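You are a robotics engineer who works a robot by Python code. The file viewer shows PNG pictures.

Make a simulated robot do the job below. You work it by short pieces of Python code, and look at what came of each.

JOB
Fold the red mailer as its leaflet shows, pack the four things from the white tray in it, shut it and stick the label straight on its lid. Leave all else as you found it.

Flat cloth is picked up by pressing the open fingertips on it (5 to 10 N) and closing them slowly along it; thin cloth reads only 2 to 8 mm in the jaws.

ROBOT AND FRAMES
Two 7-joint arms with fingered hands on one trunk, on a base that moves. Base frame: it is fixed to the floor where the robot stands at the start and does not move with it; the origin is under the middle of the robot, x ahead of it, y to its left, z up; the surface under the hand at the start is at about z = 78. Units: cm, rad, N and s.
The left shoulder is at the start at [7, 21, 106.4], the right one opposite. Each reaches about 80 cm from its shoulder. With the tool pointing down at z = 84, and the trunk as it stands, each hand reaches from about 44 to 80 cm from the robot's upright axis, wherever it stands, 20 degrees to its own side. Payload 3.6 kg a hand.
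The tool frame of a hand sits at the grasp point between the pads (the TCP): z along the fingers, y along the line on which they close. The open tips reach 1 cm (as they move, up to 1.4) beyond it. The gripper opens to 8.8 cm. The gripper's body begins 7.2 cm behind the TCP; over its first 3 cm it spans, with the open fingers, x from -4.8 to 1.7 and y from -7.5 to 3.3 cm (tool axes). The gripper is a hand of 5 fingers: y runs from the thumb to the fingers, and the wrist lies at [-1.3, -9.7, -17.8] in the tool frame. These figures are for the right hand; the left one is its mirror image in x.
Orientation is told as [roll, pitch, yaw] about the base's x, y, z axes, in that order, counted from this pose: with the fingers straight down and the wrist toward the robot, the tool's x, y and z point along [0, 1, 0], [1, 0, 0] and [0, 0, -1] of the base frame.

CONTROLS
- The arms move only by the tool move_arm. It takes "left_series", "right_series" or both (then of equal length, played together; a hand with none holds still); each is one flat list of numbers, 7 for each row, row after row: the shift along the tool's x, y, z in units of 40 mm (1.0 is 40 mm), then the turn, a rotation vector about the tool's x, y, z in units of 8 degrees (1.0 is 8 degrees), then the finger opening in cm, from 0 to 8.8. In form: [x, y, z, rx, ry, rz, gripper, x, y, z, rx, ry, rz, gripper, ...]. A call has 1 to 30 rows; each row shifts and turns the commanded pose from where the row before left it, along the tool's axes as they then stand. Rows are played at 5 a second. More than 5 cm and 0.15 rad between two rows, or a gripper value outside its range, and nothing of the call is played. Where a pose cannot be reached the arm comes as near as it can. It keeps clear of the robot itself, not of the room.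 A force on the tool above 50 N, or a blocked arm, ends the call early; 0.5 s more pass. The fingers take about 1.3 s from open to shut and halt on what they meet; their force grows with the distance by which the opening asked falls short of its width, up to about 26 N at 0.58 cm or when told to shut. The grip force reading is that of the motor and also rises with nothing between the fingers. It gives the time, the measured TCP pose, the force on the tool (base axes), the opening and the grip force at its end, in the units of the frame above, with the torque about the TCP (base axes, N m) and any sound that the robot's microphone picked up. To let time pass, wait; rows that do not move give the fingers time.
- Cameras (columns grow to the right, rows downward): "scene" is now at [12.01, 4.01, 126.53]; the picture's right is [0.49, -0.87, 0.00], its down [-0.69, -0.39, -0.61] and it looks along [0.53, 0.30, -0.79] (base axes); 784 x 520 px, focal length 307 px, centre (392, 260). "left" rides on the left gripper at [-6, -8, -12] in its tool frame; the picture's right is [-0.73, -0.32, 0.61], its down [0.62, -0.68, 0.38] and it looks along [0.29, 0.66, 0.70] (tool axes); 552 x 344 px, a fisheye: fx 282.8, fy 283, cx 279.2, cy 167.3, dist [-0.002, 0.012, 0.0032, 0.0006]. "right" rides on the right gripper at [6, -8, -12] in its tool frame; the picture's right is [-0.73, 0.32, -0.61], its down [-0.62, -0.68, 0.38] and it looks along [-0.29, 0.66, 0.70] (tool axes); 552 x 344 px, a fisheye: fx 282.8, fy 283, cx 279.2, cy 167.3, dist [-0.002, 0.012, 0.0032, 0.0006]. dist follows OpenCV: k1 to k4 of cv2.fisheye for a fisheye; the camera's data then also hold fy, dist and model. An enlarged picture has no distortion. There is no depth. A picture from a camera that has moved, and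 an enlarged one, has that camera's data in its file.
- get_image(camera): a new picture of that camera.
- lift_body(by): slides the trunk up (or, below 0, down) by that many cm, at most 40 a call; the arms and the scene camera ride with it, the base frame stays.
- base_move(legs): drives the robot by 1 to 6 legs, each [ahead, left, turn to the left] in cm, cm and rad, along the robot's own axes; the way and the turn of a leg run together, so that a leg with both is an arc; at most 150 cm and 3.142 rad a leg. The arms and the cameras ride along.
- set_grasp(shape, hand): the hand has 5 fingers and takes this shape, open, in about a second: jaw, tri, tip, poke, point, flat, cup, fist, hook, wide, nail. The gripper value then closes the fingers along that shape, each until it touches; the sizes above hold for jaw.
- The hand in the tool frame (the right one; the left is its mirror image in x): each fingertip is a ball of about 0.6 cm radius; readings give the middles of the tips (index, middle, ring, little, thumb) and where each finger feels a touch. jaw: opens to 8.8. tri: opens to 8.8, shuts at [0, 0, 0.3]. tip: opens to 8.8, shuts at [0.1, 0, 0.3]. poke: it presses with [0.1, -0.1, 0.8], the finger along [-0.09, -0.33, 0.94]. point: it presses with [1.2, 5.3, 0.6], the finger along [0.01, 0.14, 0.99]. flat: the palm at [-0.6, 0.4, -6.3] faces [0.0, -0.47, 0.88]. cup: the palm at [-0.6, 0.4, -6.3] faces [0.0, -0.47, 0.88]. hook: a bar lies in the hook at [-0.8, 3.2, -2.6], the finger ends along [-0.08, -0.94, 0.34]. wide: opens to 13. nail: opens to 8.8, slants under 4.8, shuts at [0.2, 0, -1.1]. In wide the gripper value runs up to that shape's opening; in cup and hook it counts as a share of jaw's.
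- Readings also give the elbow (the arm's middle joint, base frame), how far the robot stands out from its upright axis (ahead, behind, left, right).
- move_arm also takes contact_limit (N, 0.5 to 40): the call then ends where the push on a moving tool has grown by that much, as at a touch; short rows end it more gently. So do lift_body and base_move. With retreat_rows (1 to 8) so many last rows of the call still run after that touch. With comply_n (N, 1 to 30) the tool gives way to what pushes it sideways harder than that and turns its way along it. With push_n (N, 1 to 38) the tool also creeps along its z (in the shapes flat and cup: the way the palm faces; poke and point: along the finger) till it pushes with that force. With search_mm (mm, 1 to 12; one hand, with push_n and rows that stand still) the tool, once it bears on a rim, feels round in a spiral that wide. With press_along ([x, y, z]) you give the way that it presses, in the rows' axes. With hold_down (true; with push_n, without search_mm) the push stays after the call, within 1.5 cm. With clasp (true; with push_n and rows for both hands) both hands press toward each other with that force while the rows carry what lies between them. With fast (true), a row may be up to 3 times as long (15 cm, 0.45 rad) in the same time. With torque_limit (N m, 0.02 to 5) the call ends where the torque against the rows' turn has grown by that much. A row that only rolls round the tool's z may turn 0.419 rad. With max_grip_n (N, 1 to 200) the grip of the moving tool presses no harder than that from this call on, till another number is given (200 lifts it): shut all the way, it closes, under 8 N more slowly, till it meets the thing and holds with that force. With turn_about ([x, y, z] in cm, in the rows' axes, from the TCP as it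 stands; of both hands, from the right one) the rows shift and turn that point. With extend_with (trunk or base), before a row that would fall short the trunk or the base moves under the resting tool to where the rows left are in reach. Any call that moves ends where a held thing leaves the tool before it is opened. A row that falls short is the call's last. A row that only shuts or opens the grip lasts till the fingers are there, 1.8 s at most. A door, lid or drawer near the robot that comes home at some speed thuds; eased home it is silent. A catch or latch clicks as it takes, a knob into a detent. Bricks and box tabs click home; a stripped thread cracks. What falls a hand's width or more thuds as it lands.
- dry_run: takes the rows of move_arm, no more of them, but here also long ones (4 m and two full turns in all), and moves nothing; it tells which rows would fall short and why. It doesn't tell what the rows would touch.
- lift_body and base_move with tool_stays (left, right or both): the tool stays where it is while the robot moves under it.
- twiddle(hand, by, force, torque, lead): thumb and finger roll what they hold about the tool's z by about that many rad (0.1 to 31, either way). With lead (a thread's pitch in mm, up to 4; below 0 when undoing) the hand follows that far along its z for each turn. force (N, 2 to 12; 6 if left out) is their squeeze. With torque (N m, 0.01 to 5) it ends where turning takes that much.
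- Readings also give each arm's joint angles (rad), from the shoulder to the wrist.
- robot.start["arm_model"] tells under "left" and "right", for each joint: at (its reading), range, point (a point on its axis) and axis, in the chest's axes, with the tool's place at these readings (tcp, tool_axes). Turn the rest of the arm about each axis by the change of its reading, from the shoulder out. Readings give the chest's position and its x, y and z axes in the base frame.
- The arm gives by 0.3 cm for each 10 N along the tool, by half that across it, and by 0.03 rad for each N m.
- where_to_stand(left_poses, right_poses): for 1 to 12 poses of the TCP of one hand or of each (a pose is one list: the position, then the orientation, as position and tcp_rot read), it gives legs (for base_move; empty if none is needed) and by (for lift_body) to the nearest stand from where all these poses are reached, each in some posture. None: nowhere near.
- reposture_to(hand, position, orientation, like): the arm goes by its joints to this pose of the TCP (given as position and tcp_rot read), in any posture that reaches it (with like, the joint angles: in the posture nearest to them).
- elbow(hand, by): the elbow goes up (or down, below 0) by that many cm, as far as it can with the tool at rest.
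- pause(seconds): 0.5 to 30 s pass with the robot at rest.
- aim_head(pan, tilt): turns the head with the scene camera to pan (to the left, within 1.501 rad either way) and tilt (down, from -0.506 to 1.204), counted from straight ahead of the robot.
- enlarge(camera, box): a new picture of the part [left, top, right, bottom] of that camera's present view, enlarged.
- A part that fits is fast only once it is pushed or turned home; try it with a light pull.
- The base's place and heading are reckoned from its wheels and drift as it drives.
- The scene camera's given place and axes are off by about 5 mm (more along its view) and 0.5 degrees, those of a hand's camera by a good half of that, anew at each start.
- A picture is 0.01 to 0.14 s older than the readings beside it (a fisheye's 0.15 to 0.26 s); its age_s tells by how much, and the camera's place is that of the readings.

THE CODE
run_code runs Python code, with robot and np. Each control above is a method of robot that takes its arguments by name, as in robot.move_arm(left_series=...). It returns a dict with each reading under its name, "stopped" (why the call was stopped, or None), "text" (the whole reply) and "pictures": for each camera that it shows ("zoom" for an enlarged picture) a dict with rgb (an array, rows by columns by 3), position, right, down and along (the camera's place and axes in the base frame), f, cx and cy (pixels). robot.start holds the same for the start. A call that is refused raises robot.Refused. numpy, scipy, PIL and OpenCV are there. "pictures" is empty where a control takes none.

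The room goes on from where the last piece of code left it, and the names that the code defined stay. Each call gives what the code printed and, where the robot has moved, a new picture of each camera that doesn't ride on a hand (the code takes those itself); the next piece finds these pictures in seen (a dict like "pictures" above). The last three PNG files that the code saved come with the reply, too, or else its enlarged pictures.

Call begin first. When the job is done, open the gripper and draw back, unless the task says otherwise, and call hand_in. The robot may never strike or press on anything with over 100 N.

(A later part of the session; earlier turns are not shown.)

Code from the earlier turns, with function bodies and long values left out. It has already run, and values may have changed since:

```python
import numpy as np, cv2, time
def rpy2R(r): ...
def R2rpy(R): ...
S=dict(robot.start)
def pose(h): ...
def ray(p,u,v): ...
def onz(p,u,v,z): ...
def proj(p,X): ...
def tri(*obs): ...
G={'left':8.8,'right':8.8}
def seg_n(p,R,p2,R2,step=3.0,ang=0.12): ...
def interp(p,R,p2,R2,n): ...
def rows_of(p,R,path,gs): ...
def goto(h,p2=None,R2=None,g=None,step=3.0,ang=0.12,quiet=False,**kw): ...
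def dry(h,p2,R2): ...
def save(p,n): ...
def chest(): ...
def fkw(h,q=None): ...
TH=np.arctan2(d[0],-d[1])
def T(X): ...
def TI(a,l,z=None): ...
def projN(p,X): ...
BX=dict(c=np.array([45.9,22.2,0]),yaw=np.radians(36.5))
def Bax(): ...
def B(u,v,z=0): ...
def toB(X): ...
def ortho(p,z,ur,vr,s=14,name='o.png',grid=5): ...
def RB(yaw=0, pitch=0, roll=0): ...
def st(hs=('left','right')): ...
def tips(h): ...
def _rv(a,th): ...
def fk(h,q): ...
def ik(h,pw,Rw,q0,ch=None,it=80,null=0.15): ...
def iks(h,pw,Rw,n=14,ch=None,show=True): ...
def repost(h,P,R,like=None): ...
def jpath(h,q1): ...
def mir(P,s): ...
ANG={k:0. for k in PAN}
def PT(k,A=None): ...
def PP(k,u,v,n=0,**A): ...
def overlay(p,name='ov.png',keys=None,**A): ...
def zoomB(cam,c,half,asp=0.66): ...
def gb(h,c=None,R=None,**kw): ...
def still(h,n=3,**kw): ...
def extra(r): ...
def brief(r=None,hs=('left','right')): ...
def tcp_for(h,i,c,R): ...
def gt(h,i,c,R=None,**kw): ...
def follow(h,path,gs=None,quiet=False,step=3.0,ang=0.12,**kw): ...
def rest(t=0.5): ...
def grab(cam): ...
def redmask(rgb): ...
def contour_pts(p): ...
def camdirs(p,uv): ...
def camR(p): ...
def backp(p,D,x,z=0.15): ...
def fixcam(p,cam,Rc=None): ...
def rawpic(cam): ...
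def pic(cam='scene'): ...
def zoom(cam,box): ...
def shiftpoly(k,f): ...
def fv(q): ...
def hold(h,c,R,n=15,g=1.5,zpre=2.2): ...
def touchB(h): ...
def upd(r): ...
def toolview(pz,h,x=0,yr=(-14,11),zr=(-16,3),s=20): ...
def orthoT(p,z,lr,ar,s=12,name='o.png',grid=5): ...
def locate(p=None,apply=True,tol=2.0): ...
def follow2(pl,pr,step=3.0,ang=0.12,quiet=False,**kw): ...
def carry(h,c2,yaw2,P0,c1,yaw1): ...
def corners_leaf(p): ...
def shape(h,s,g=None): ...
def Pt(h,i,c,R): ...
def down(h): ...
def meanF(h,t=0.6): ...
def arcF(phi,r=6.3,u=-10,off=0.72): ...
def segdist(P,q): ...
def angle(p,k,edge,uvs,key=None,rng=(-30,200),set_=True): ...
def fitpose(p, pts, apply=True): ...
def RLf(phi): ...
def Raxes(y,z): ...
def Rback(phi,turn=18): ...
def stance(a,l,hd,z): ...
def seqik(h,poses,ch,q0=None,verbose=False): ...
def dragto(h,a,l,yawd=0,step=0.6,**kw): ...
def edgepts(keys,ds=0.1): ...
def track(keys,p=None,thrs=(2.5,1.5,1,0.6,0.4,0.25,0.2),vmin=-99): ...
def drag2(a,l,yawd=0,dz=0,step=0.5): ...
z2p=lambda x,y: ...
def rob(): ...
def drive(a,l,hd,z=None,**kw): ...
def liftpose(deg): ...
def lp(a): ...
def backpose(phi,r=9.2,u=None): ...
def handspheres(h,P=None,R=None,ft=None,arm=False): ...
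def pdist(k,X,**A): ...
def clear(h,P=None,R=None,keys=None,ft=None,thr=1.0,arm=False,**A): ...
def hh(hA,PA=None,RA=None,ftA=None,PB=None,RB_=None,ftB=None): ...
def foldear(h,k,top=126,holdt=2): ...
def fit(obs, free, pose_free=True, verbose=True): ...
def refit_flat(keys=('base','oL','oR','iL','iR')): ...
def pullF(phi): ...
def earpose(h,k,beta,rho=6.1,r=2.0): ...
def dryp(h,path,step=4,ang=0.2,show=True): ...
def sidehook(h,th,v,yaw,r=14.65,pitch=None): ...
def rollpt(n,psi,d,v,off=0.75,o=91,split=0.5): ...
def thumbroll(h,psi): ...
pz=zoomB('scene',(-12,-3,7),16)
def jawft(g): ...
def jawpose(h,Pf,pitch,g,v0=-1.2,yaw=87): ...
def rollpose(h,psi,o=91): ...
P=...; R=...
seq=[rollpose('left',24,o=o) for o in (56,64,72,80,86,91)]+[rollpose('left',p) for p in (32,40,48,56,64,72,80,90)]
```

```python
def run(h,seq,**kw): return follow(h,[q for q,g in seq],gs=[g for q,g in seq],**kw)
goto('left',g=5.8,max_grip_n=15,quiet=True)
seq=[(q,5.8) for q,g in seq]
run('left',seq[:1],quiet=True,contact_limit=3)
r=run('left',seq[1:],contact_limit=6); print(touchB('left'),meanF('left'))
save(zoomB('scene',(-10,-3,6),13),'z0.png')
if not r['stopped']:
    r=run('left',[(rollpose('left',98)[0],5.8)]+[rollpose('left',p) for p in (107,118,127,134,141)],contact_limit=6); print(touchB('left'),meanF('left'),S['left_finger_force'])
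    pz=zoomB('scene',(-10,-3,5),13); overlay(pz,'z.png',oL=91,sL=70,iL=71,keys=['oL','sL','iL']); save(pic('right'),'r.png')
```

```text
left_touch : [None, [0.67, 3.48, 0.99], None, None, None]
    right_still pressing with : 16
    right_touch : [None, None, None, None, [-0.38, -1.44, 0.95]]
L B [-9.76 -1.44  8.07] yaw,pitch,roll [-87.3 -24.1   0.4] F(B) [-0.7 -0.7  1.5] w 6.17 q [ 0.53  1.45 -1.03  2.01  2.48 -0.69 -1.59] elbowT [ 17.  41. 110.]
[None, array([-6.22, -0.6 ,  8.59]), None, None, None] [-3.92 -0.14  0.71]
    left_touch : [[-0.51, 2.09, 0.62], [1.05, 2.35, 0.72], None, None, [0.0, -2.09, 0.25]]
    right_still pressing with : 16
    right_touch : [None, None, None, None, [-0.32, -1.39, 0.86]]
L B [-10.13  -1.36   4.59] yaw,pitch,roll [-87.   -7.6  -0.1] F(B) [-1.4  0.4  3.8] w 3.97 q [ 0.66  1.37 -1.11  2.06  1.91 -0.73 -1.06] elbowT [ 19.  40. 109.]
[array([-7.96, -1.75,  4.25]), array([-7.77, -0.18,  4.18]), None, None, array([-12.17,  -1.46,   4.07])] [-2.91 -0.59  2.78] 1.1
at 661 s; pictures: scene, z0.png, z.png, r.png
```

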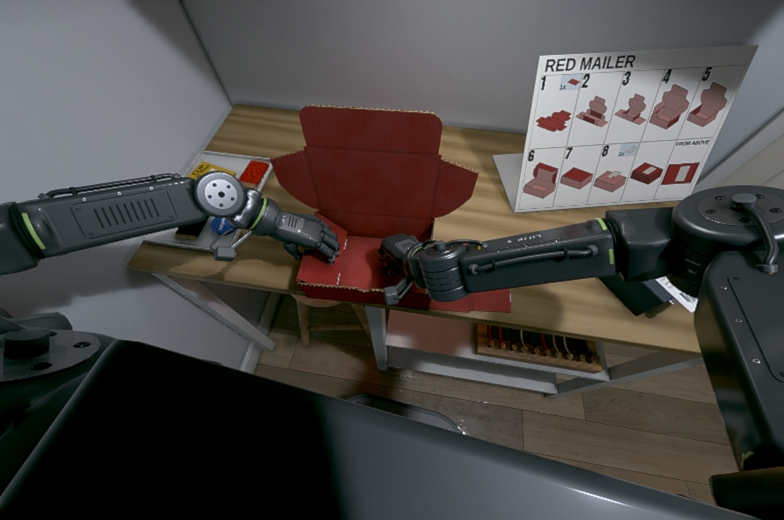

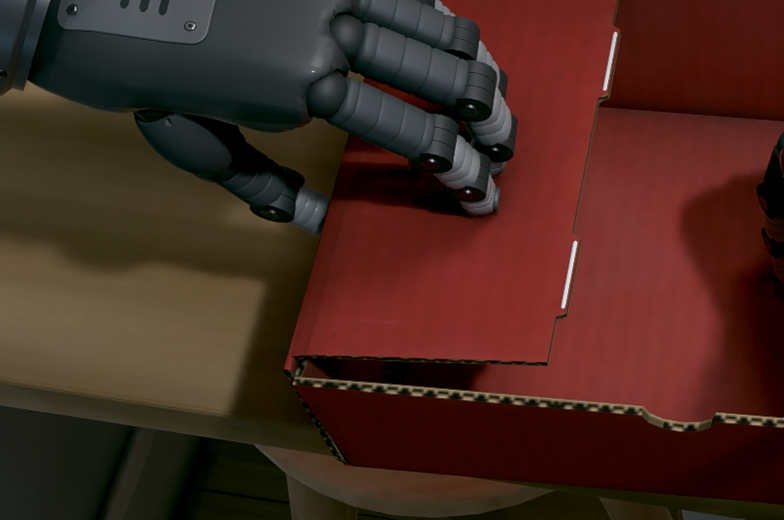

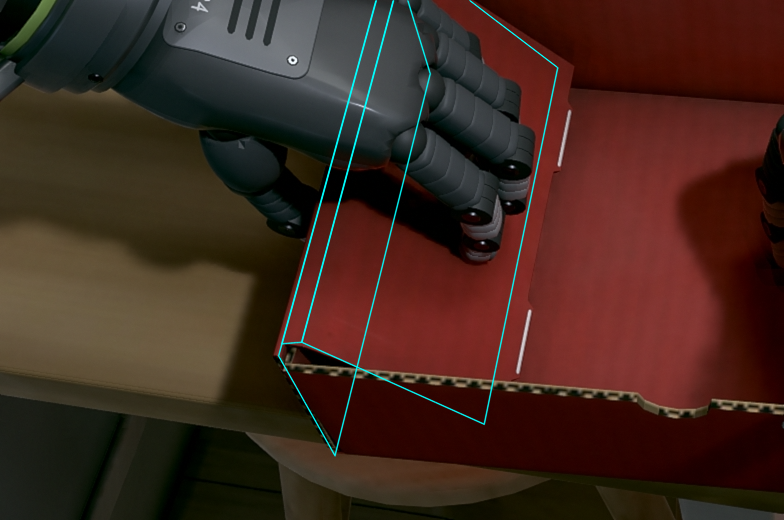

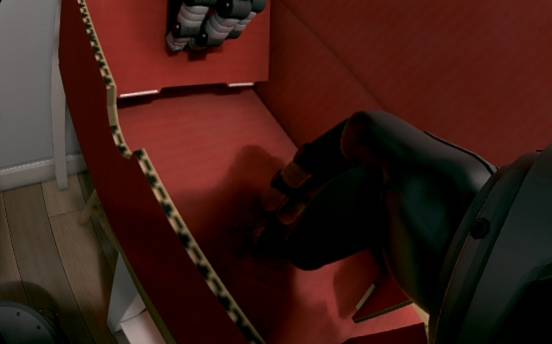

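```python
r=run('left',[rollpose('left',p) for p in (149,156,162,168)],contact_limit=8); print(touchB('left'),meanF('left'),S['left_finger_force'])
save(zoomB('right',(-11,0,2.5),9),'z0.png')
if not r['stopped']:
    r=run('left',[rollpose('left',p) for p in (173,178)],contact_limit=8); print(touchB('left'),meanF('left'),S['left_finger_force'])
    r=goto('left',g=0.4,max_grip_n=12); print(touchB('left'),S['left_finger_force']); rest()
    save(zoomB('right',(-11,0,2.5),9),'z1.png'); save(zoomB('scene',(-10,-3,5),13),'z.png')
```

```text
left_touch : [[-0.5, 1.18, 0.27], [0.93, 1.36, 0.39], None, None, [-0.08, -1.15, 0.17]]
    right_still pressing with : 16
    right_touch : [None, None, None, None, [-0.4, -1.32, 0.92]]
L B [-11.19  -1.27   3.88] yaw,pitch,roll [-87.1  -0.3  -0.1] F(B) [-2.7 -1.7  8.4] w 2.53 q [ 0.7   1.35 -1.13  2.08  1.72 -0.81 -0.89] elbowT [ 20.  40. 109.]
[array([-9.99, -1.71,  3.62]), array([-9.88, -0.27,  3.49]), None, None, array([-12.34,  -1.41,   3.7 ])] [-3.23 -2.    9.14] 15.6
    left_touch : [[-0.5, 1.32, 0.34], [0.91, 1.29, 0.38], [2.33, 1.34, 0.08], None, [-0.13, -0.98, 0.11]]
    right_still pressing with : 16
    right_touch : [None, None, None, None, [-0.43, -1.43, 0.93]]
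   STOP: stopped in row 2 (left hand): the force on the tool changed by as much as was asked; the commanded pose now lies on the row's line, as far along as th
L B [-11.2   -1.26   3.88] yaw,pitch,roll [-87.   -0.5   0.2] F(B) [-0.6 -2.2  4.3] w 2.39 q [ 0.7   1.36 -1.13  2.08  1.72 -0.81 -0.9 ] elbowT [ 20.  40. 109.]
[array([-9.85, -1.69,  3.55]), array([-9.95, -0.28,  3.51]), array([-9.98,  1.14,  3.82]), None, array([-12.17,  -1.44,   3.76])] [-0.54 -1.86  4.21] 15.1
    left_mean force : [-2.29, -0.24, 4.56]
    left_touch : [[-0.44, 1.17, 0.35], [0.87, 1.22, 0.39], [2.29, 1.24, 0.09], None, [0.03, -1.04, 0.17]]
    right_mean force : [-0.08, -1.43, 16.22]
    right_still pressing with : 16
    right_touch : [None, None, None, None, [-0.26, -1.42, 0.95]]
L B [-11.21  -1.27   3.91] yaw,pitch,roll [-87.1  -0.3   0.2] F(B) [-0.8 -2.1  5.5] w 2.17 q [ 0.7   1.36 -1.13  2.08  1.72 -0.81 -0.9 ] elbowT [ 20.  40. 109.]
[array([-10.01,  -1.65,   3.57]), array([-10.03,  -0.34,   3.53]), array([-10.08,   1.08,   3.83]), None, array([-12.24,  -1.3 ,   3.73])] 11.9
at 666 s; pictures: scene, z0.png, z1.png, z.png
```

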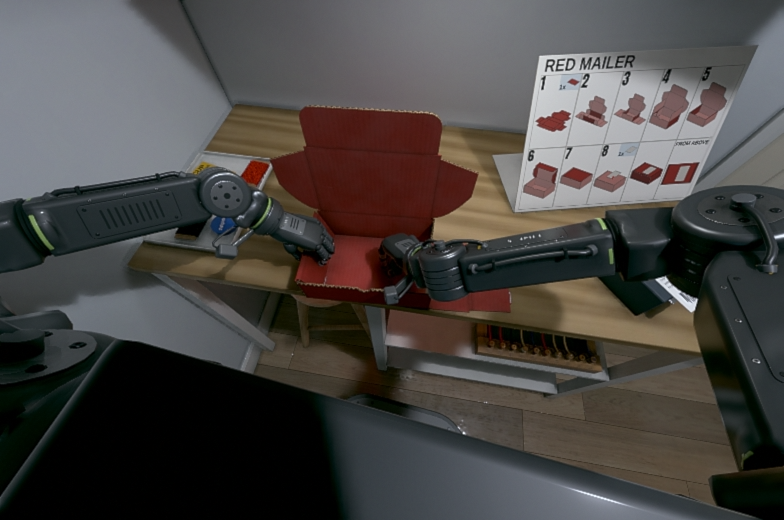

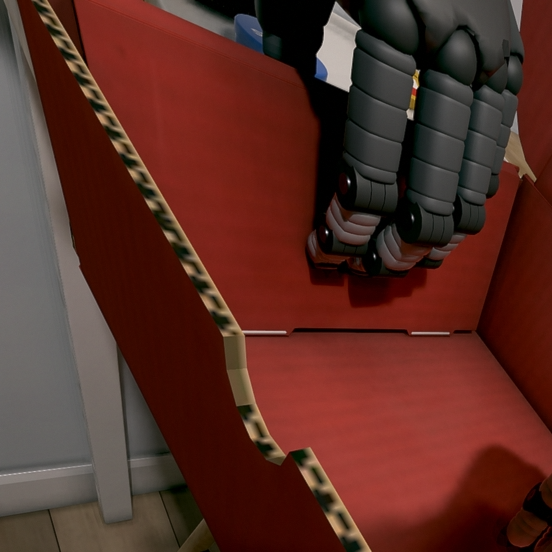

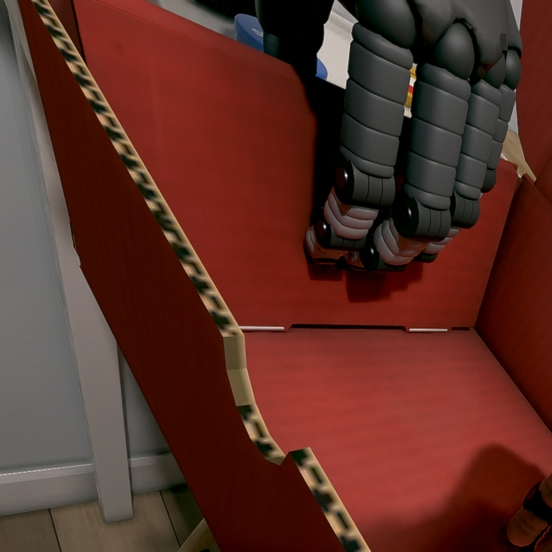

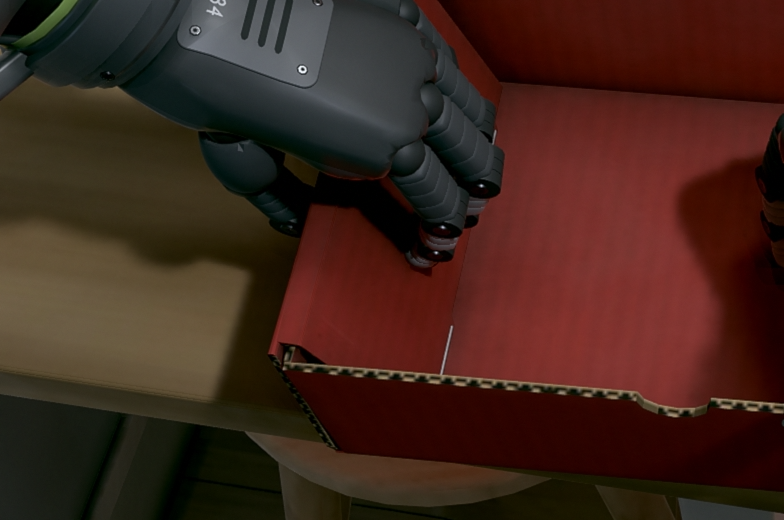

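```python
def rel(h,d,n=1,g=None,**kw):
    if g is not None: G[h]=g
    t=pose(h)[1].T@Bax()@np.array(d,float)/4/n
    r=upd(robot.move_arm(**{h+'_series':[float(t[0]),float(t[1]),float(t[2]),0,0,0,float(G[h])]*n},**kw))
    if 'sound' in str(list(r.keys())) or 'click' in r['text']: print('SOUND',[l for l in r['text'].split('\n') if 'sound' in l or 'click' in l or 'heard' in l])
    if r['stopped']: print('STOP',r['stopped'][:100])
    return r
def rep(h): print(toB(pose(h)[0]),'F',np.round(np.array(S[h+'_ft_force'])@Bax(),1),'w',S[h+'_width'],'ff',S[h+'_finger_force'])
for i in range(3):
    r=rel('left',(-0.1,0,0.15),2,g=0.4,max_grip_n=16); rep('left')
rest(); rep('left'); save(zoomB('right',(-11,0,2.5),9),'z1.png'); save(zoomB('scene',(-10,-5,6),8),'z.png')
```

```text
[-11.08  -1.38   4.03] F [ 1.  -3.8  2.7] w 2.02 ff 16.0
[-11.12  -1.4    4.08] F [ 2.3 -2.  -1.2] w 1.93 ff 16.0
[-11.53  -1.21   4.11] F [ 5.  -0.1 -0.7] w 1.87 ff 15.8
[-11.53  -1.21   4.11] F [ 4.5 -0.9 -0.1] w 1.87 ff 16.1
at 669 s; pictures: scene, z1.png, z.png
```

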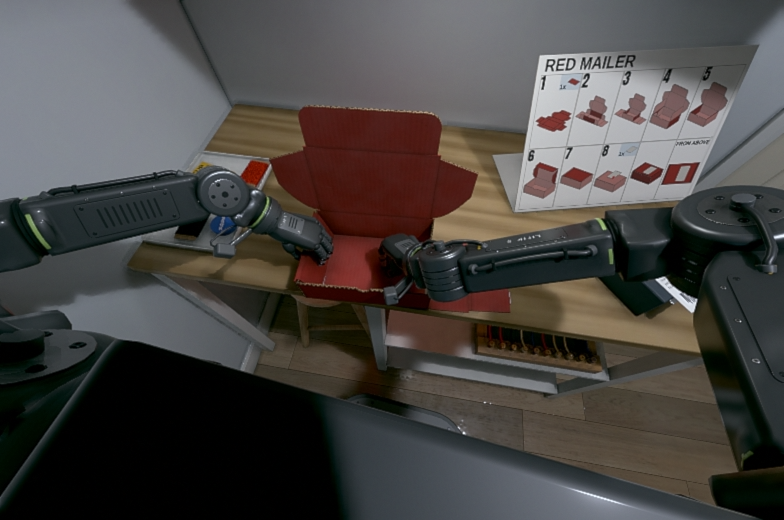

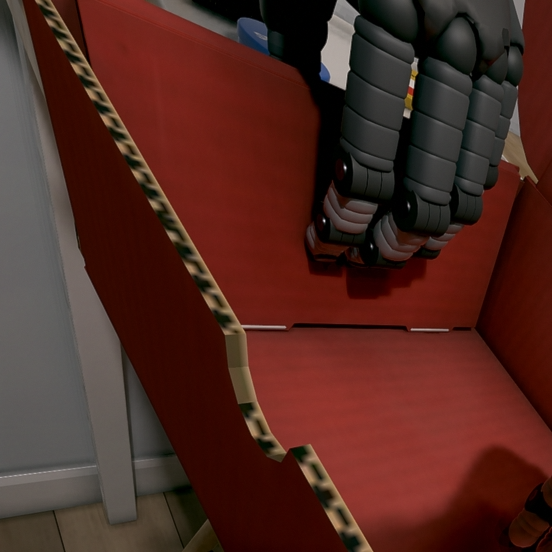

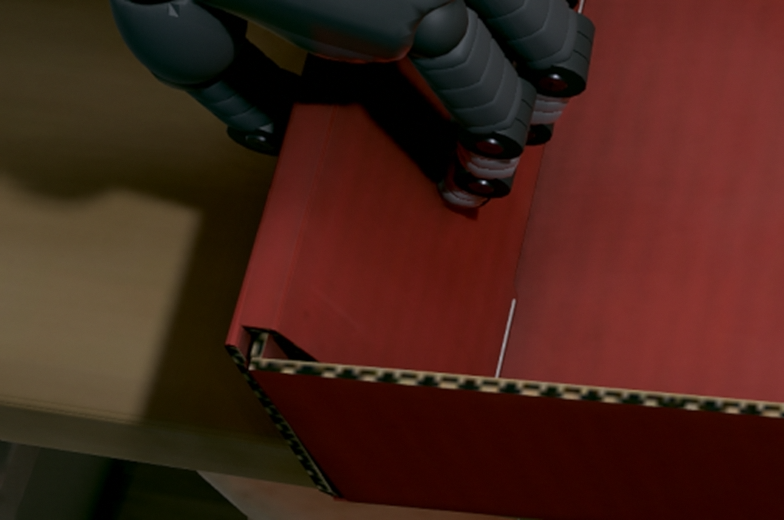

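```python
pr=zoomB('right',(-11,0,2.5),9); ps=zoomB('scene',(-10,-5,6),8)
print('tabs',toB(onz(pr,262,328,78.3)),toB(onz(pr,430,329,78.3)),toB(onz(ps,513,300,78.3)))
ANG.update(oL=91,sL=100,iL=62)
fit([(ps,'oL',(-19.55,-7.75),(226,346)),(ps,'sL',(-20.25,-7.35),(275,330)),(ps,'sL',(-19.55,-7.35),(243,327)),(ps,'iL',(-27.65,-2.6),(513,300)),(ps,'F',(-11.75,-15.1),(249,363)),(ps,'base',(-12,-7.7),(335,495))],['oL','sL','iL','F'])
r=rel('left',(0.25,0,0),2,g=0.4,max_grip_n=4); rep('left')
r=rel('left',(0.05,0,-1.9),10,contact_limit=10); rep('left'); print(touchB('left')); rest()
save(zoomB('right',(-11,0,2.5),9),'z1.png'); save(zoomB('scene',(-10,-5,6),8),'z.png')
```

```text
tabs [-9.11 -3.53  0.3 ] [-9.23  4.22  0.3 ] [-9.21 -2.74  0.3 ]
fit d [ 0.7  -1.25 -6.03] {'oL': np.float64(89.1), 'sL': np.float64(89.3), 'iL': np.float64(77.7), 'F': np.float64(87.6)} maxerr 6.1 T [41.53 -0.39] yaw -2.0
[-11.97  -1.24   4.27] F [ 0.3 -0.7 -0.2] w 1.87 ff 4.4
STOP stopped in row 6 (left hand): the force on the tool changed by as much as was asked; the commanded p
[-11.85  -1.34   3.96] F [ 1.1 -0.3  1.8] w 1.81 ff 3.7
[array([-10.66,  -1.67,   3.47]), array([-10.94,  -0.22,   3.55]), None, array([-11.5 ,   2.3 ,   4.94]), array([-12.99,  -1.49,   3.76])]
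at 672 s; pictures: scene, z1.png, z.png
```

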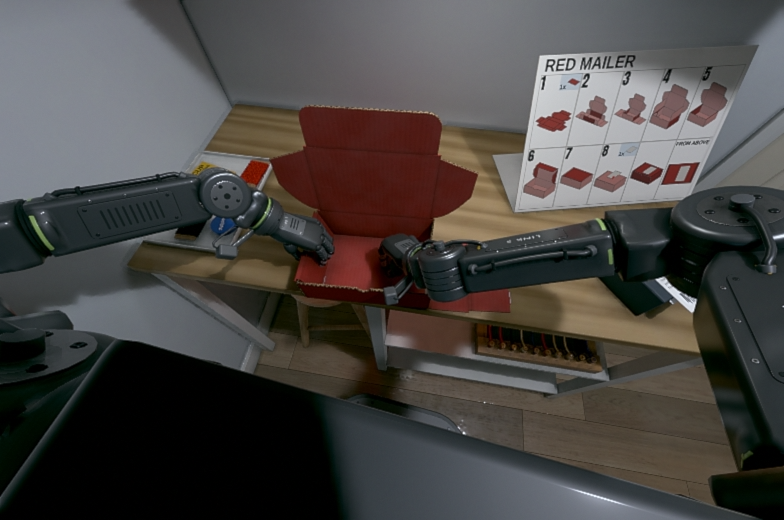

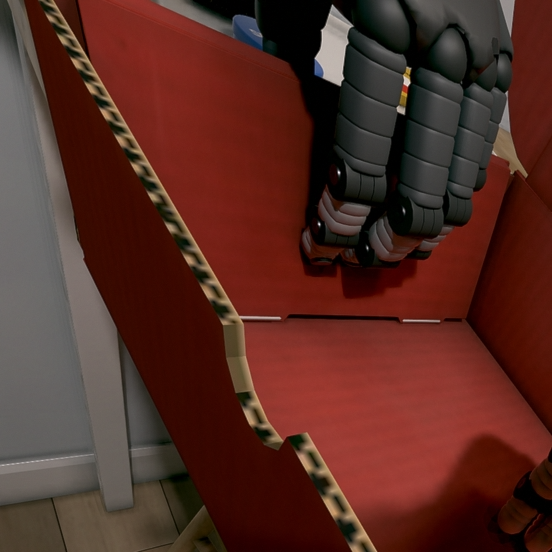

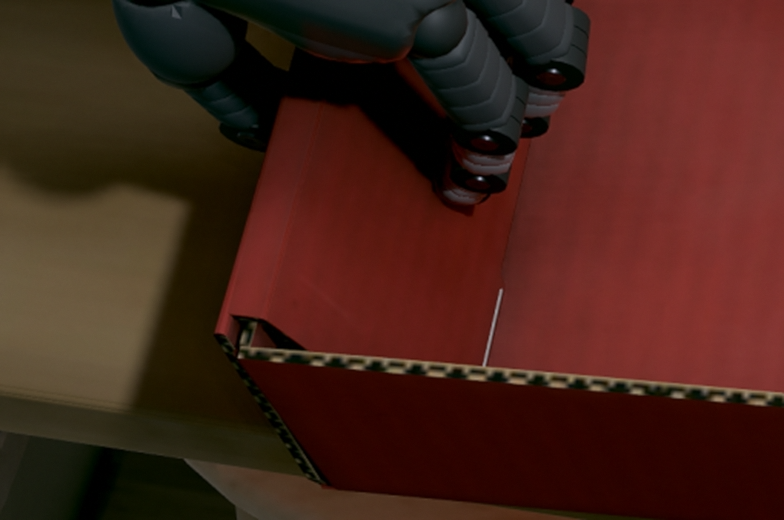

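```python
BX['c']=TI(42.73,0.4); BX['yaw']=TH+np.radians(4.0); ANG.update(oL=91,sL=92,iL=72,F=86)
pz=zoomB('scene',(0,2,6),34); overlay(pz,'z0.png'); rep('left')
r=rel('left',(0,0,0),3,g=2.9,max_grip_n=26); rep('left'); print(touchB('left'))
r=goto('left',B(-10.9,-1.3,2.35),RB(-87,4),step=0.3,contact_limit=8); print(touchB('left')); rest()
save(zoomB('right',(-11,0,2.5),9),'z1.png'); save(zoomB('scene',(-10,-5,6),8),'z.png')
```

```text
[-11.25  -1.34   3.96] F [ 0.8 -1.2  2.1] w 1.8 ff 4.2
[-11.29  -1.22   4.01] F [1.1 0.1 1.1] w 2.75 ff 0.1
[None, array([-9.63, -0.15,  3.49]), None, None, None]
    left_touch : [[-0.54, 1.6, 0.59], [1.02, 1.62, 0.53], None, None, [-0.67, -1.83, -5.3]]
    right_still pressing with : 16
    right_touch : [None, None, None, None, [-0.43, -1.39, 0.9]]
L B [-10.83  -1.23   2.24] yaw,pitch,roll [-87.3   3.7  -0.1] F(B) [-0.5 -0.9  1.8] w 2.71 q [ 0.7   1.3  -1.15  2.07  1.58 -0.85 -0.79] elbowT [ 21.  39. 107.]
[array([-9.25, -1.69,  1.55]), array([-9.3 , -0.13,  1.61]), None, None, array([-12.29,  -1.96,   7.65])]
at 677 s; pictures: scene, z0.png, z1.png, z.png
```

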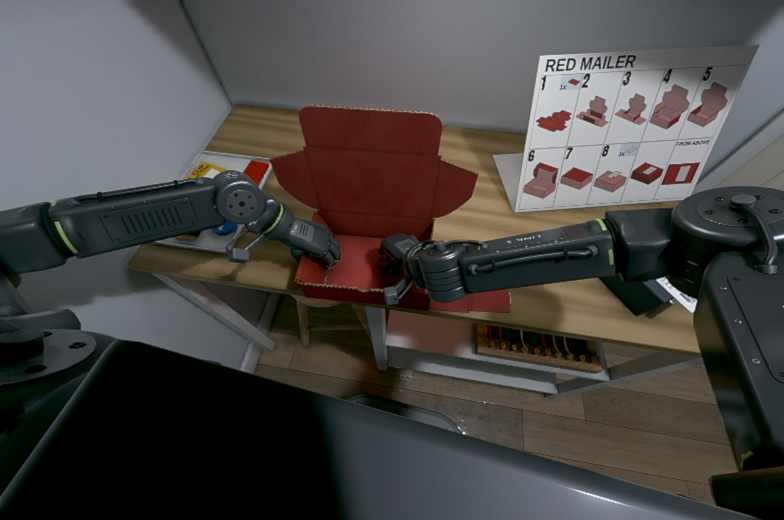

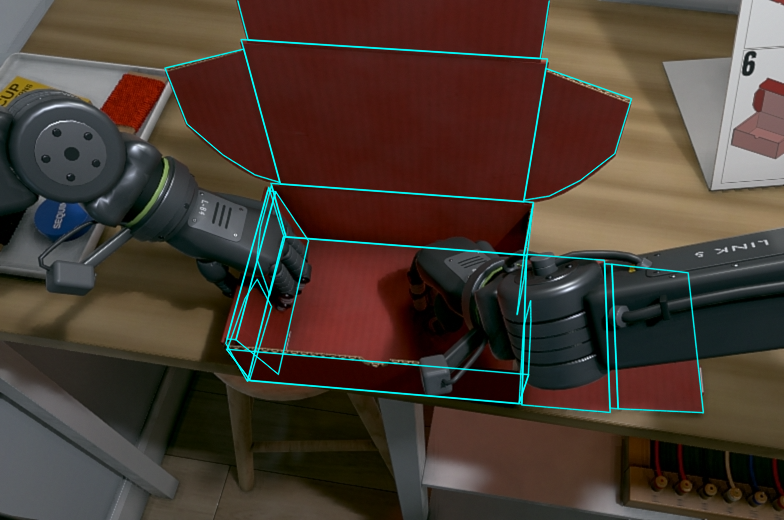

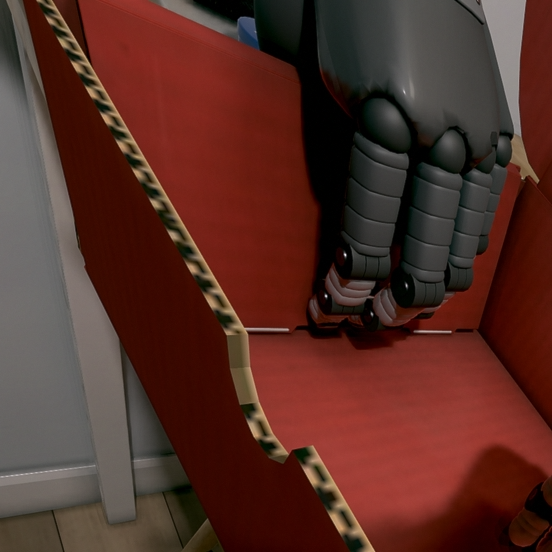

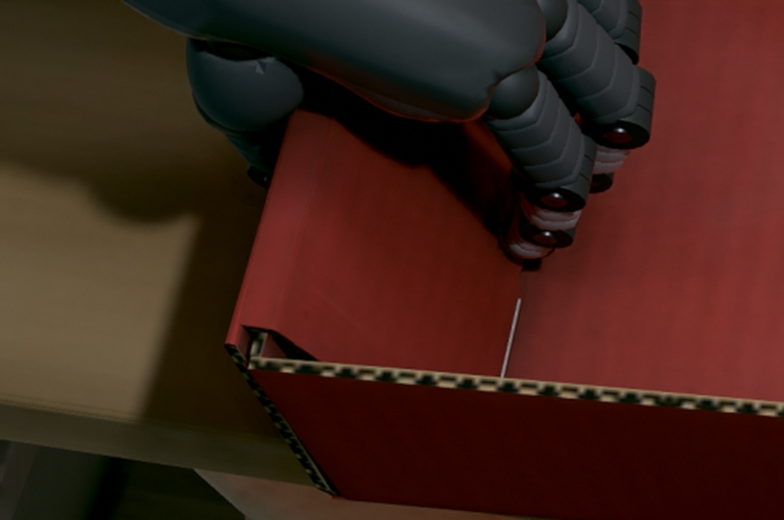

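```python
def snd(r):
    L=[l for l in r['text'].split('\n') if any(w in l.lower() for w in('sound','click','heard','thud','crack'))]
    if L: print('SOUND',L)
_upd=upd
def upd(r):
    snd(r); return _upd(r)
seq=[((B(-12.08+g/2,-1.3,2.3+0.12*i/5),RB(-87,4-2*i)),g) for i,g in enumerate((2.3,1.9,1.5,1.1,0.7,0.3))]
seq[-1]=((B(-11.7,-1.3,2.42),RB(-87,-6)),0.3)
r=run('left',seq+[seq[-1]]*2,max_grip_n=22); print(touchB('left'),S['left_finger_force']); rest(); rep('left')
save(zoomB('right',(-11,0,2.5),9),'z1.png'); save(zoomB('scene',(-10,-5,6),8),'z.png')
```

```text
left_mean force : [2.01, -3.08, -2.57]
    left_touch : [[-0.53, 0.83, 0.36], [0.93, 0.83, 0.11], [2.29, 0.99, -0.05], [3.54, 0.94, -1.05], [0.02, -0.65, 0.13]]
    right_mean force : [-1.02, 0.46, 15.86]
    right_still pressing with : 16
    right_touch : [None, None, None, None, [-0.42, -1.25, 0.83]]
L B [-11.7   -1.4    2.21] yaw,pitch,roll [-87.2  -5.3  -0.2] F(B) [ 0.4  0.3 -3.2] w 1.5 q [ 0.61  1.37 -1.12  2.01  1.89 -0.73 -1.11] elbowT [ 19.  40. 109.]
[array([-10.82,  -1.89,   1.93]), array([-10.91,  -0.44,   2.17]), array([-10.83,   0.93,   2.34]), array([-11.04,   2.18,   3.33]), array([-12.34,  -1.42,   2.02])] 20.2
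[-11.93  -1.41   2.17] F [-3.3 -0.4 -3.9] w 0.92 ff 22.0
at 679 s; pictures: scene, z1.png, z.png
```

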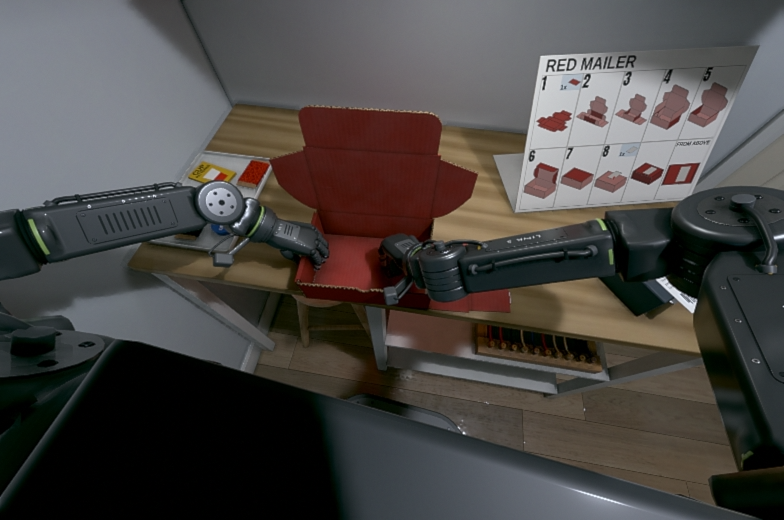

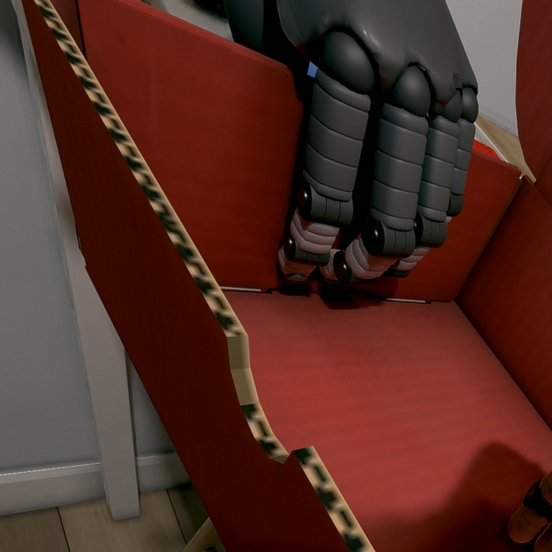

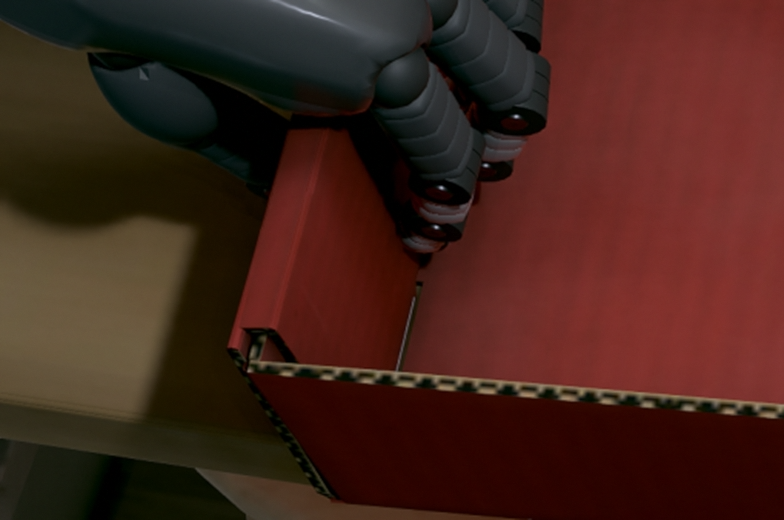

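```python
for i in range(3):
    t=pose('left')[1].T@np.array([0,0,-0.12])/4/3
    r=upd(robot.move_arm(left_series=[float(t[0]),float(t[1]),float(t[2]),-0.15,0,0,0.3]*3)); rest(); st(('left',))
save(zoomB('right',(-11,0,1),7),'z1.png'); save(zoomB('scene',(-10,-5,5),8),'z.png')
```

```text
L B [-11.86  -1.26   2.28] yaw,pitch,roll [-87.1  -8.5  -0.3] F(B) [-3.4 -3.4  1.2] w 0.79 q [ 0.58  1.38 -1.1   1.98  2.   -0.7  -1.23] elbowT [ 19.  40. 109.]
L B [-11.85  -1.42   2.25] yaw,pitch,roll [-87.6 -11.5   0. ] F(B) [ 0.9 -1.7  3.8] w 0.74 q [ 0.54  1.38 -1.08  1.96  2.11 -0.7  -1.35] elbowT [ 18.  40. 109.]
L B [-11.81  -1.41   2.28] yaw,pitch,roll [-88.2 -14.4   0.2] F(B) [ 3.4 -1.2  6.4] w 0.74 q [ 0.51  1.38 -1.06  1.93  2.22 -0.7  -1.46] elbowT [ 18.  40. 108.]
at 685 s; pictures: scene, z1.png, z.png
```

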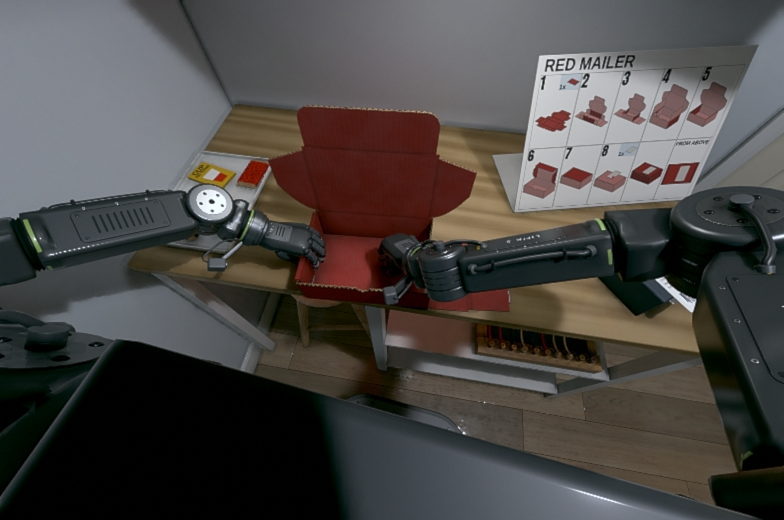

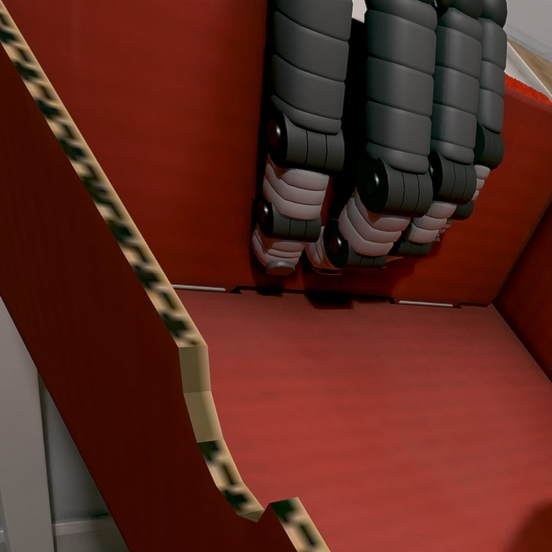

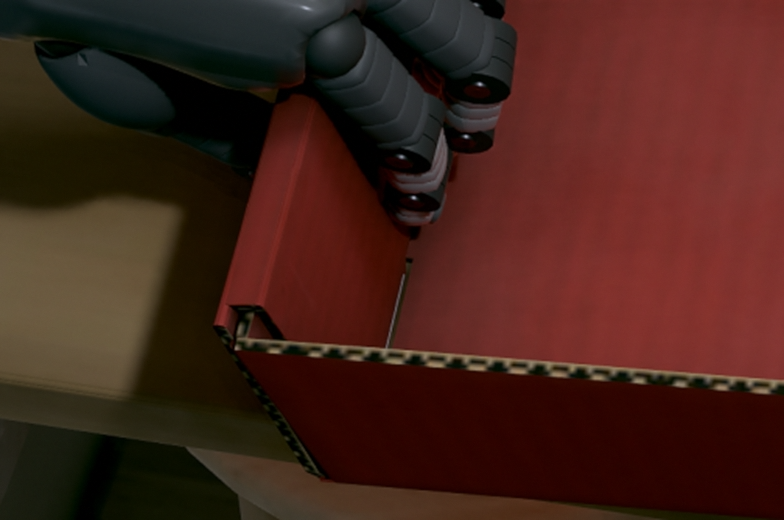

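```python
for i in range(4):
    t=pose('left')[1].T@np.array([0,0,0.03 if i<2 else -0.05])/4/3
    r=upd(robot.move_arm(left_series=[float(t[0]),float(t[1]),float(t[2]),0.2,0,0,0.3]*3)); rest(); st(('left',))
save(zoomB('right',(-11,0,1),7),'z1.png'); save(zoomB('scene',(-10,-5,5),8),'z.png')
```

```text
L B [-11.8   -1.52   2.2 ] yaw,pitch,roll [-87.6 -11.1   0.3] F(B) [0.5 0.5 5.3] w 0.84 q [ 0.54  1.38 -1.08  1.97  2.09 -0.7  -1.33] elbowT [ 19.  40. 108.]
L B [-11.8   -1.51   2.19] yaw,pitch,roll [-86.9  -6.9   0.2] F(B) [-2.9 -2.5  3.4] w 0.86 q [ 0.58  1.37 -1.1   2.    1.94 -0.71 -1.16] elbowT [ 19.  40. 108.]
L B [-11.8   -1.44   2.26] yaw,pitch,roll [-87.3  -2.1   0.1] F(B) [-0.1 -1.8  5.9] w 0.86 q [ 0.63  1.35 -1.12  2.03  1.78 -0.76 -1.  ] elbowT [ 20.  40. 108.]
SOUND ['heard: click, click']
L B [-11.83  -1.44   2.15] yaw,pitch,roll [-87.1   2.6   0.2] F(B) [-1.1 -2.7  5. ] w 0.75 q [ 0.66  1.33 -1.13  2.06  1.64 -0.82 -0.86] elbowT [ 20.  39. 108.]
at 691 s; pictures: scene, z1.png, z.png
```

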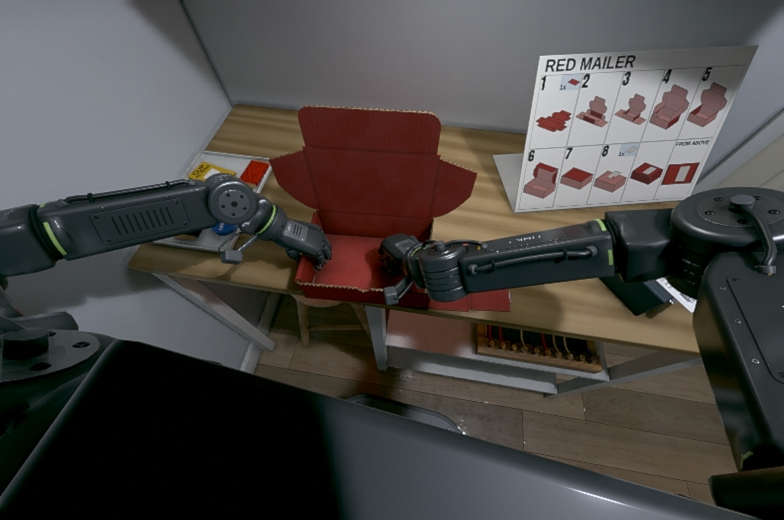

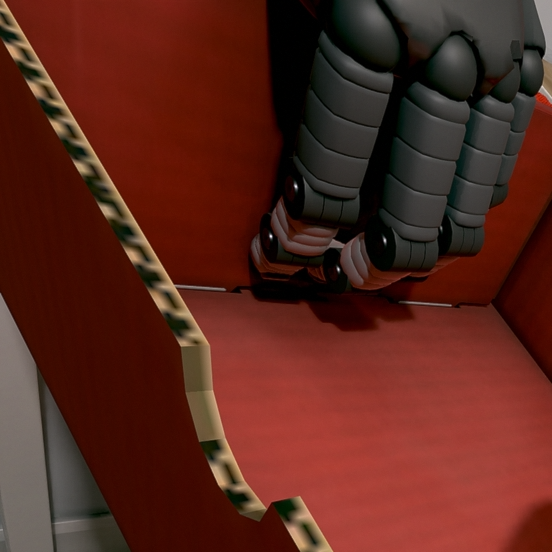

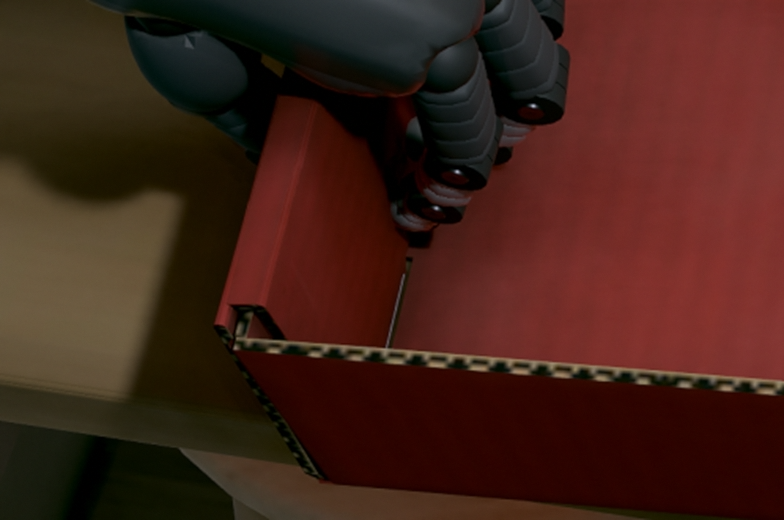

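```python
rel('left',(0,0,0),4,g=3,max_grip_n=200); rest()
r=goto('left',B(-11.7,-1.4,11),RB(-87,0),step=1.5,contact_limit=4,quiet=True)
gb('left',(-20,-3,15),RB(-60,-10),quiet=True); rest()
ANG.update(oL=90,sL=90,iL=90)
save(zoomB('right',(-11,0,2),9),'z1.png'); save(zoomB('scene',(-10,-1,4),13),'z.png'); overlay(zoomB('scene',(0,2,6),34),'z0.png');
```

```text
at 700 s; pictures: scene, z1.png, z.png, z0.png
```

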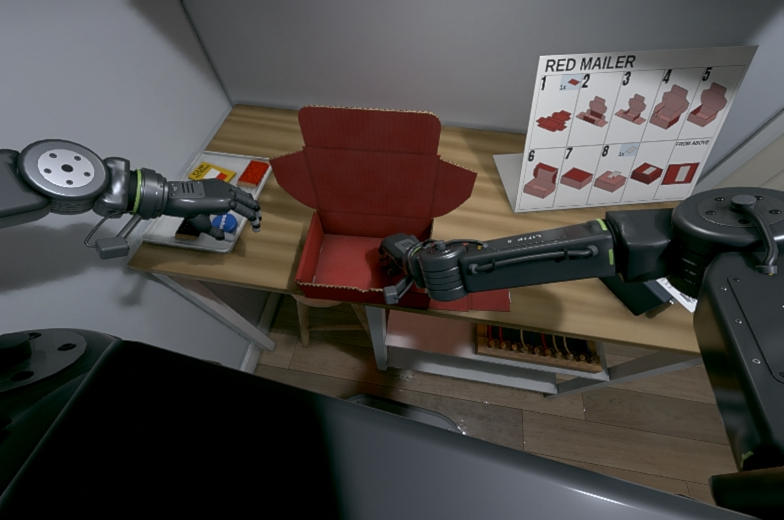

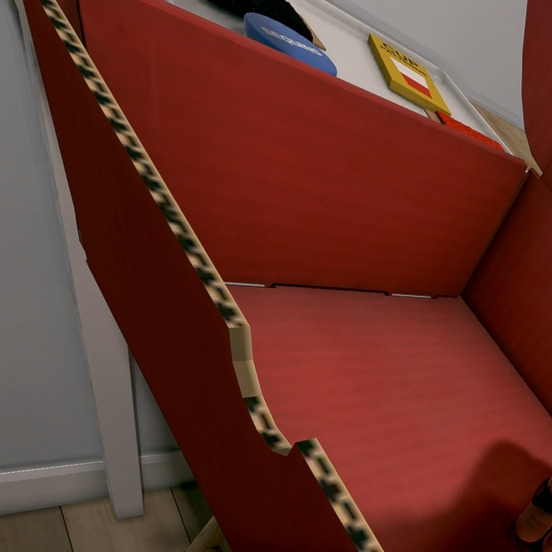

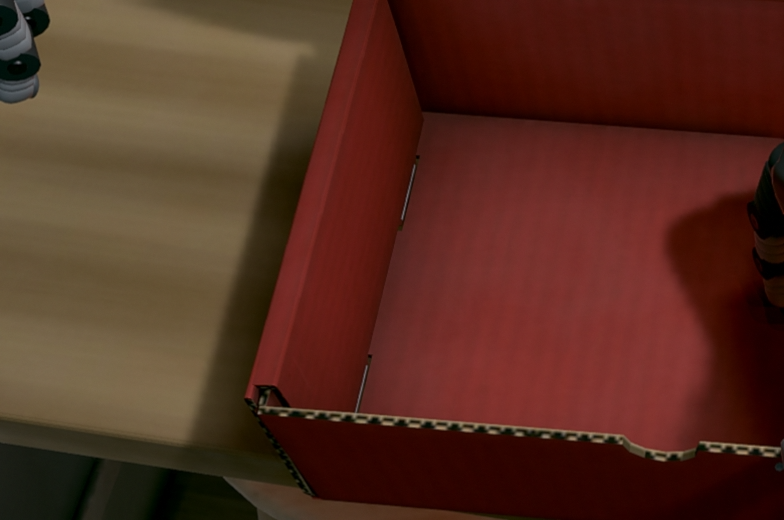

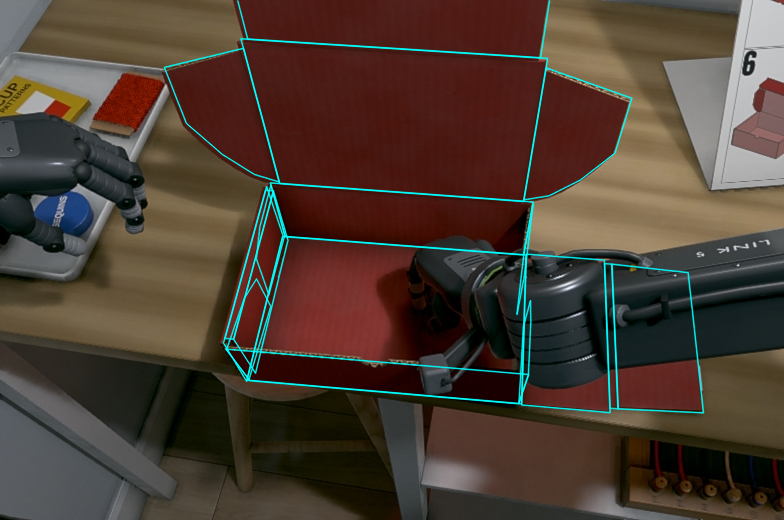

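```python
P,R=pose('right'); follow('right',[(P+[0,0,3],R),(P+[0,0,10],R),(B(22,-3,17),RB(45,-15,5))],quiet=True)
def pinchL(z=4.8,n=12):
    gb('left',(-11.65,-1.3,11),RB(-88,0),g=3.2,quiet=True)
    r=gb('left',(-11.65,-1.3,z),RB(-88,0),step=1,contact_limit=4,quiet=True)
    r=goto('left',g=0.2,max_grip_n=n,quiet=True); rep('left')
pinchL()
def dragto(h,a,l,yawd=0,step=0.6,dz=0,**kw):
    c1,y1=BX['c'].copy(),BX['yaw']; c2,y2=TI(a,l),TH+np.radians(yawd)
    P,R=carry(h,c2+[0,0,dz],y2,pose(h),c1,y1); r=goto(h,P,R,step=step,ang=0.03,contact_limit=8,quiet=True,**kw)
    if not r['stopped']: BX['c'],BX['yaw']=c2,y2
    rest(); rep(h)
dragto('left',42.6,0.5,-6,dz=0.15)
refit_flat(('oR','iR')); pz=zoomB('scene',(3,2,6),34); overlay(pz,'z.png');
```

```text
[-11.65  -1.28   4.74] F [ 0.4 -0.2  0. ] w 0.55 ff 12.8
[-11.52  -1.33   4.95] F [-0.1  0.3  0.7] w 0.47 ff 11.9
track n 173 rms 0.08 T [38.63  0.06] yaw 4.4
at 712 s; pictures: scene, z.png
```

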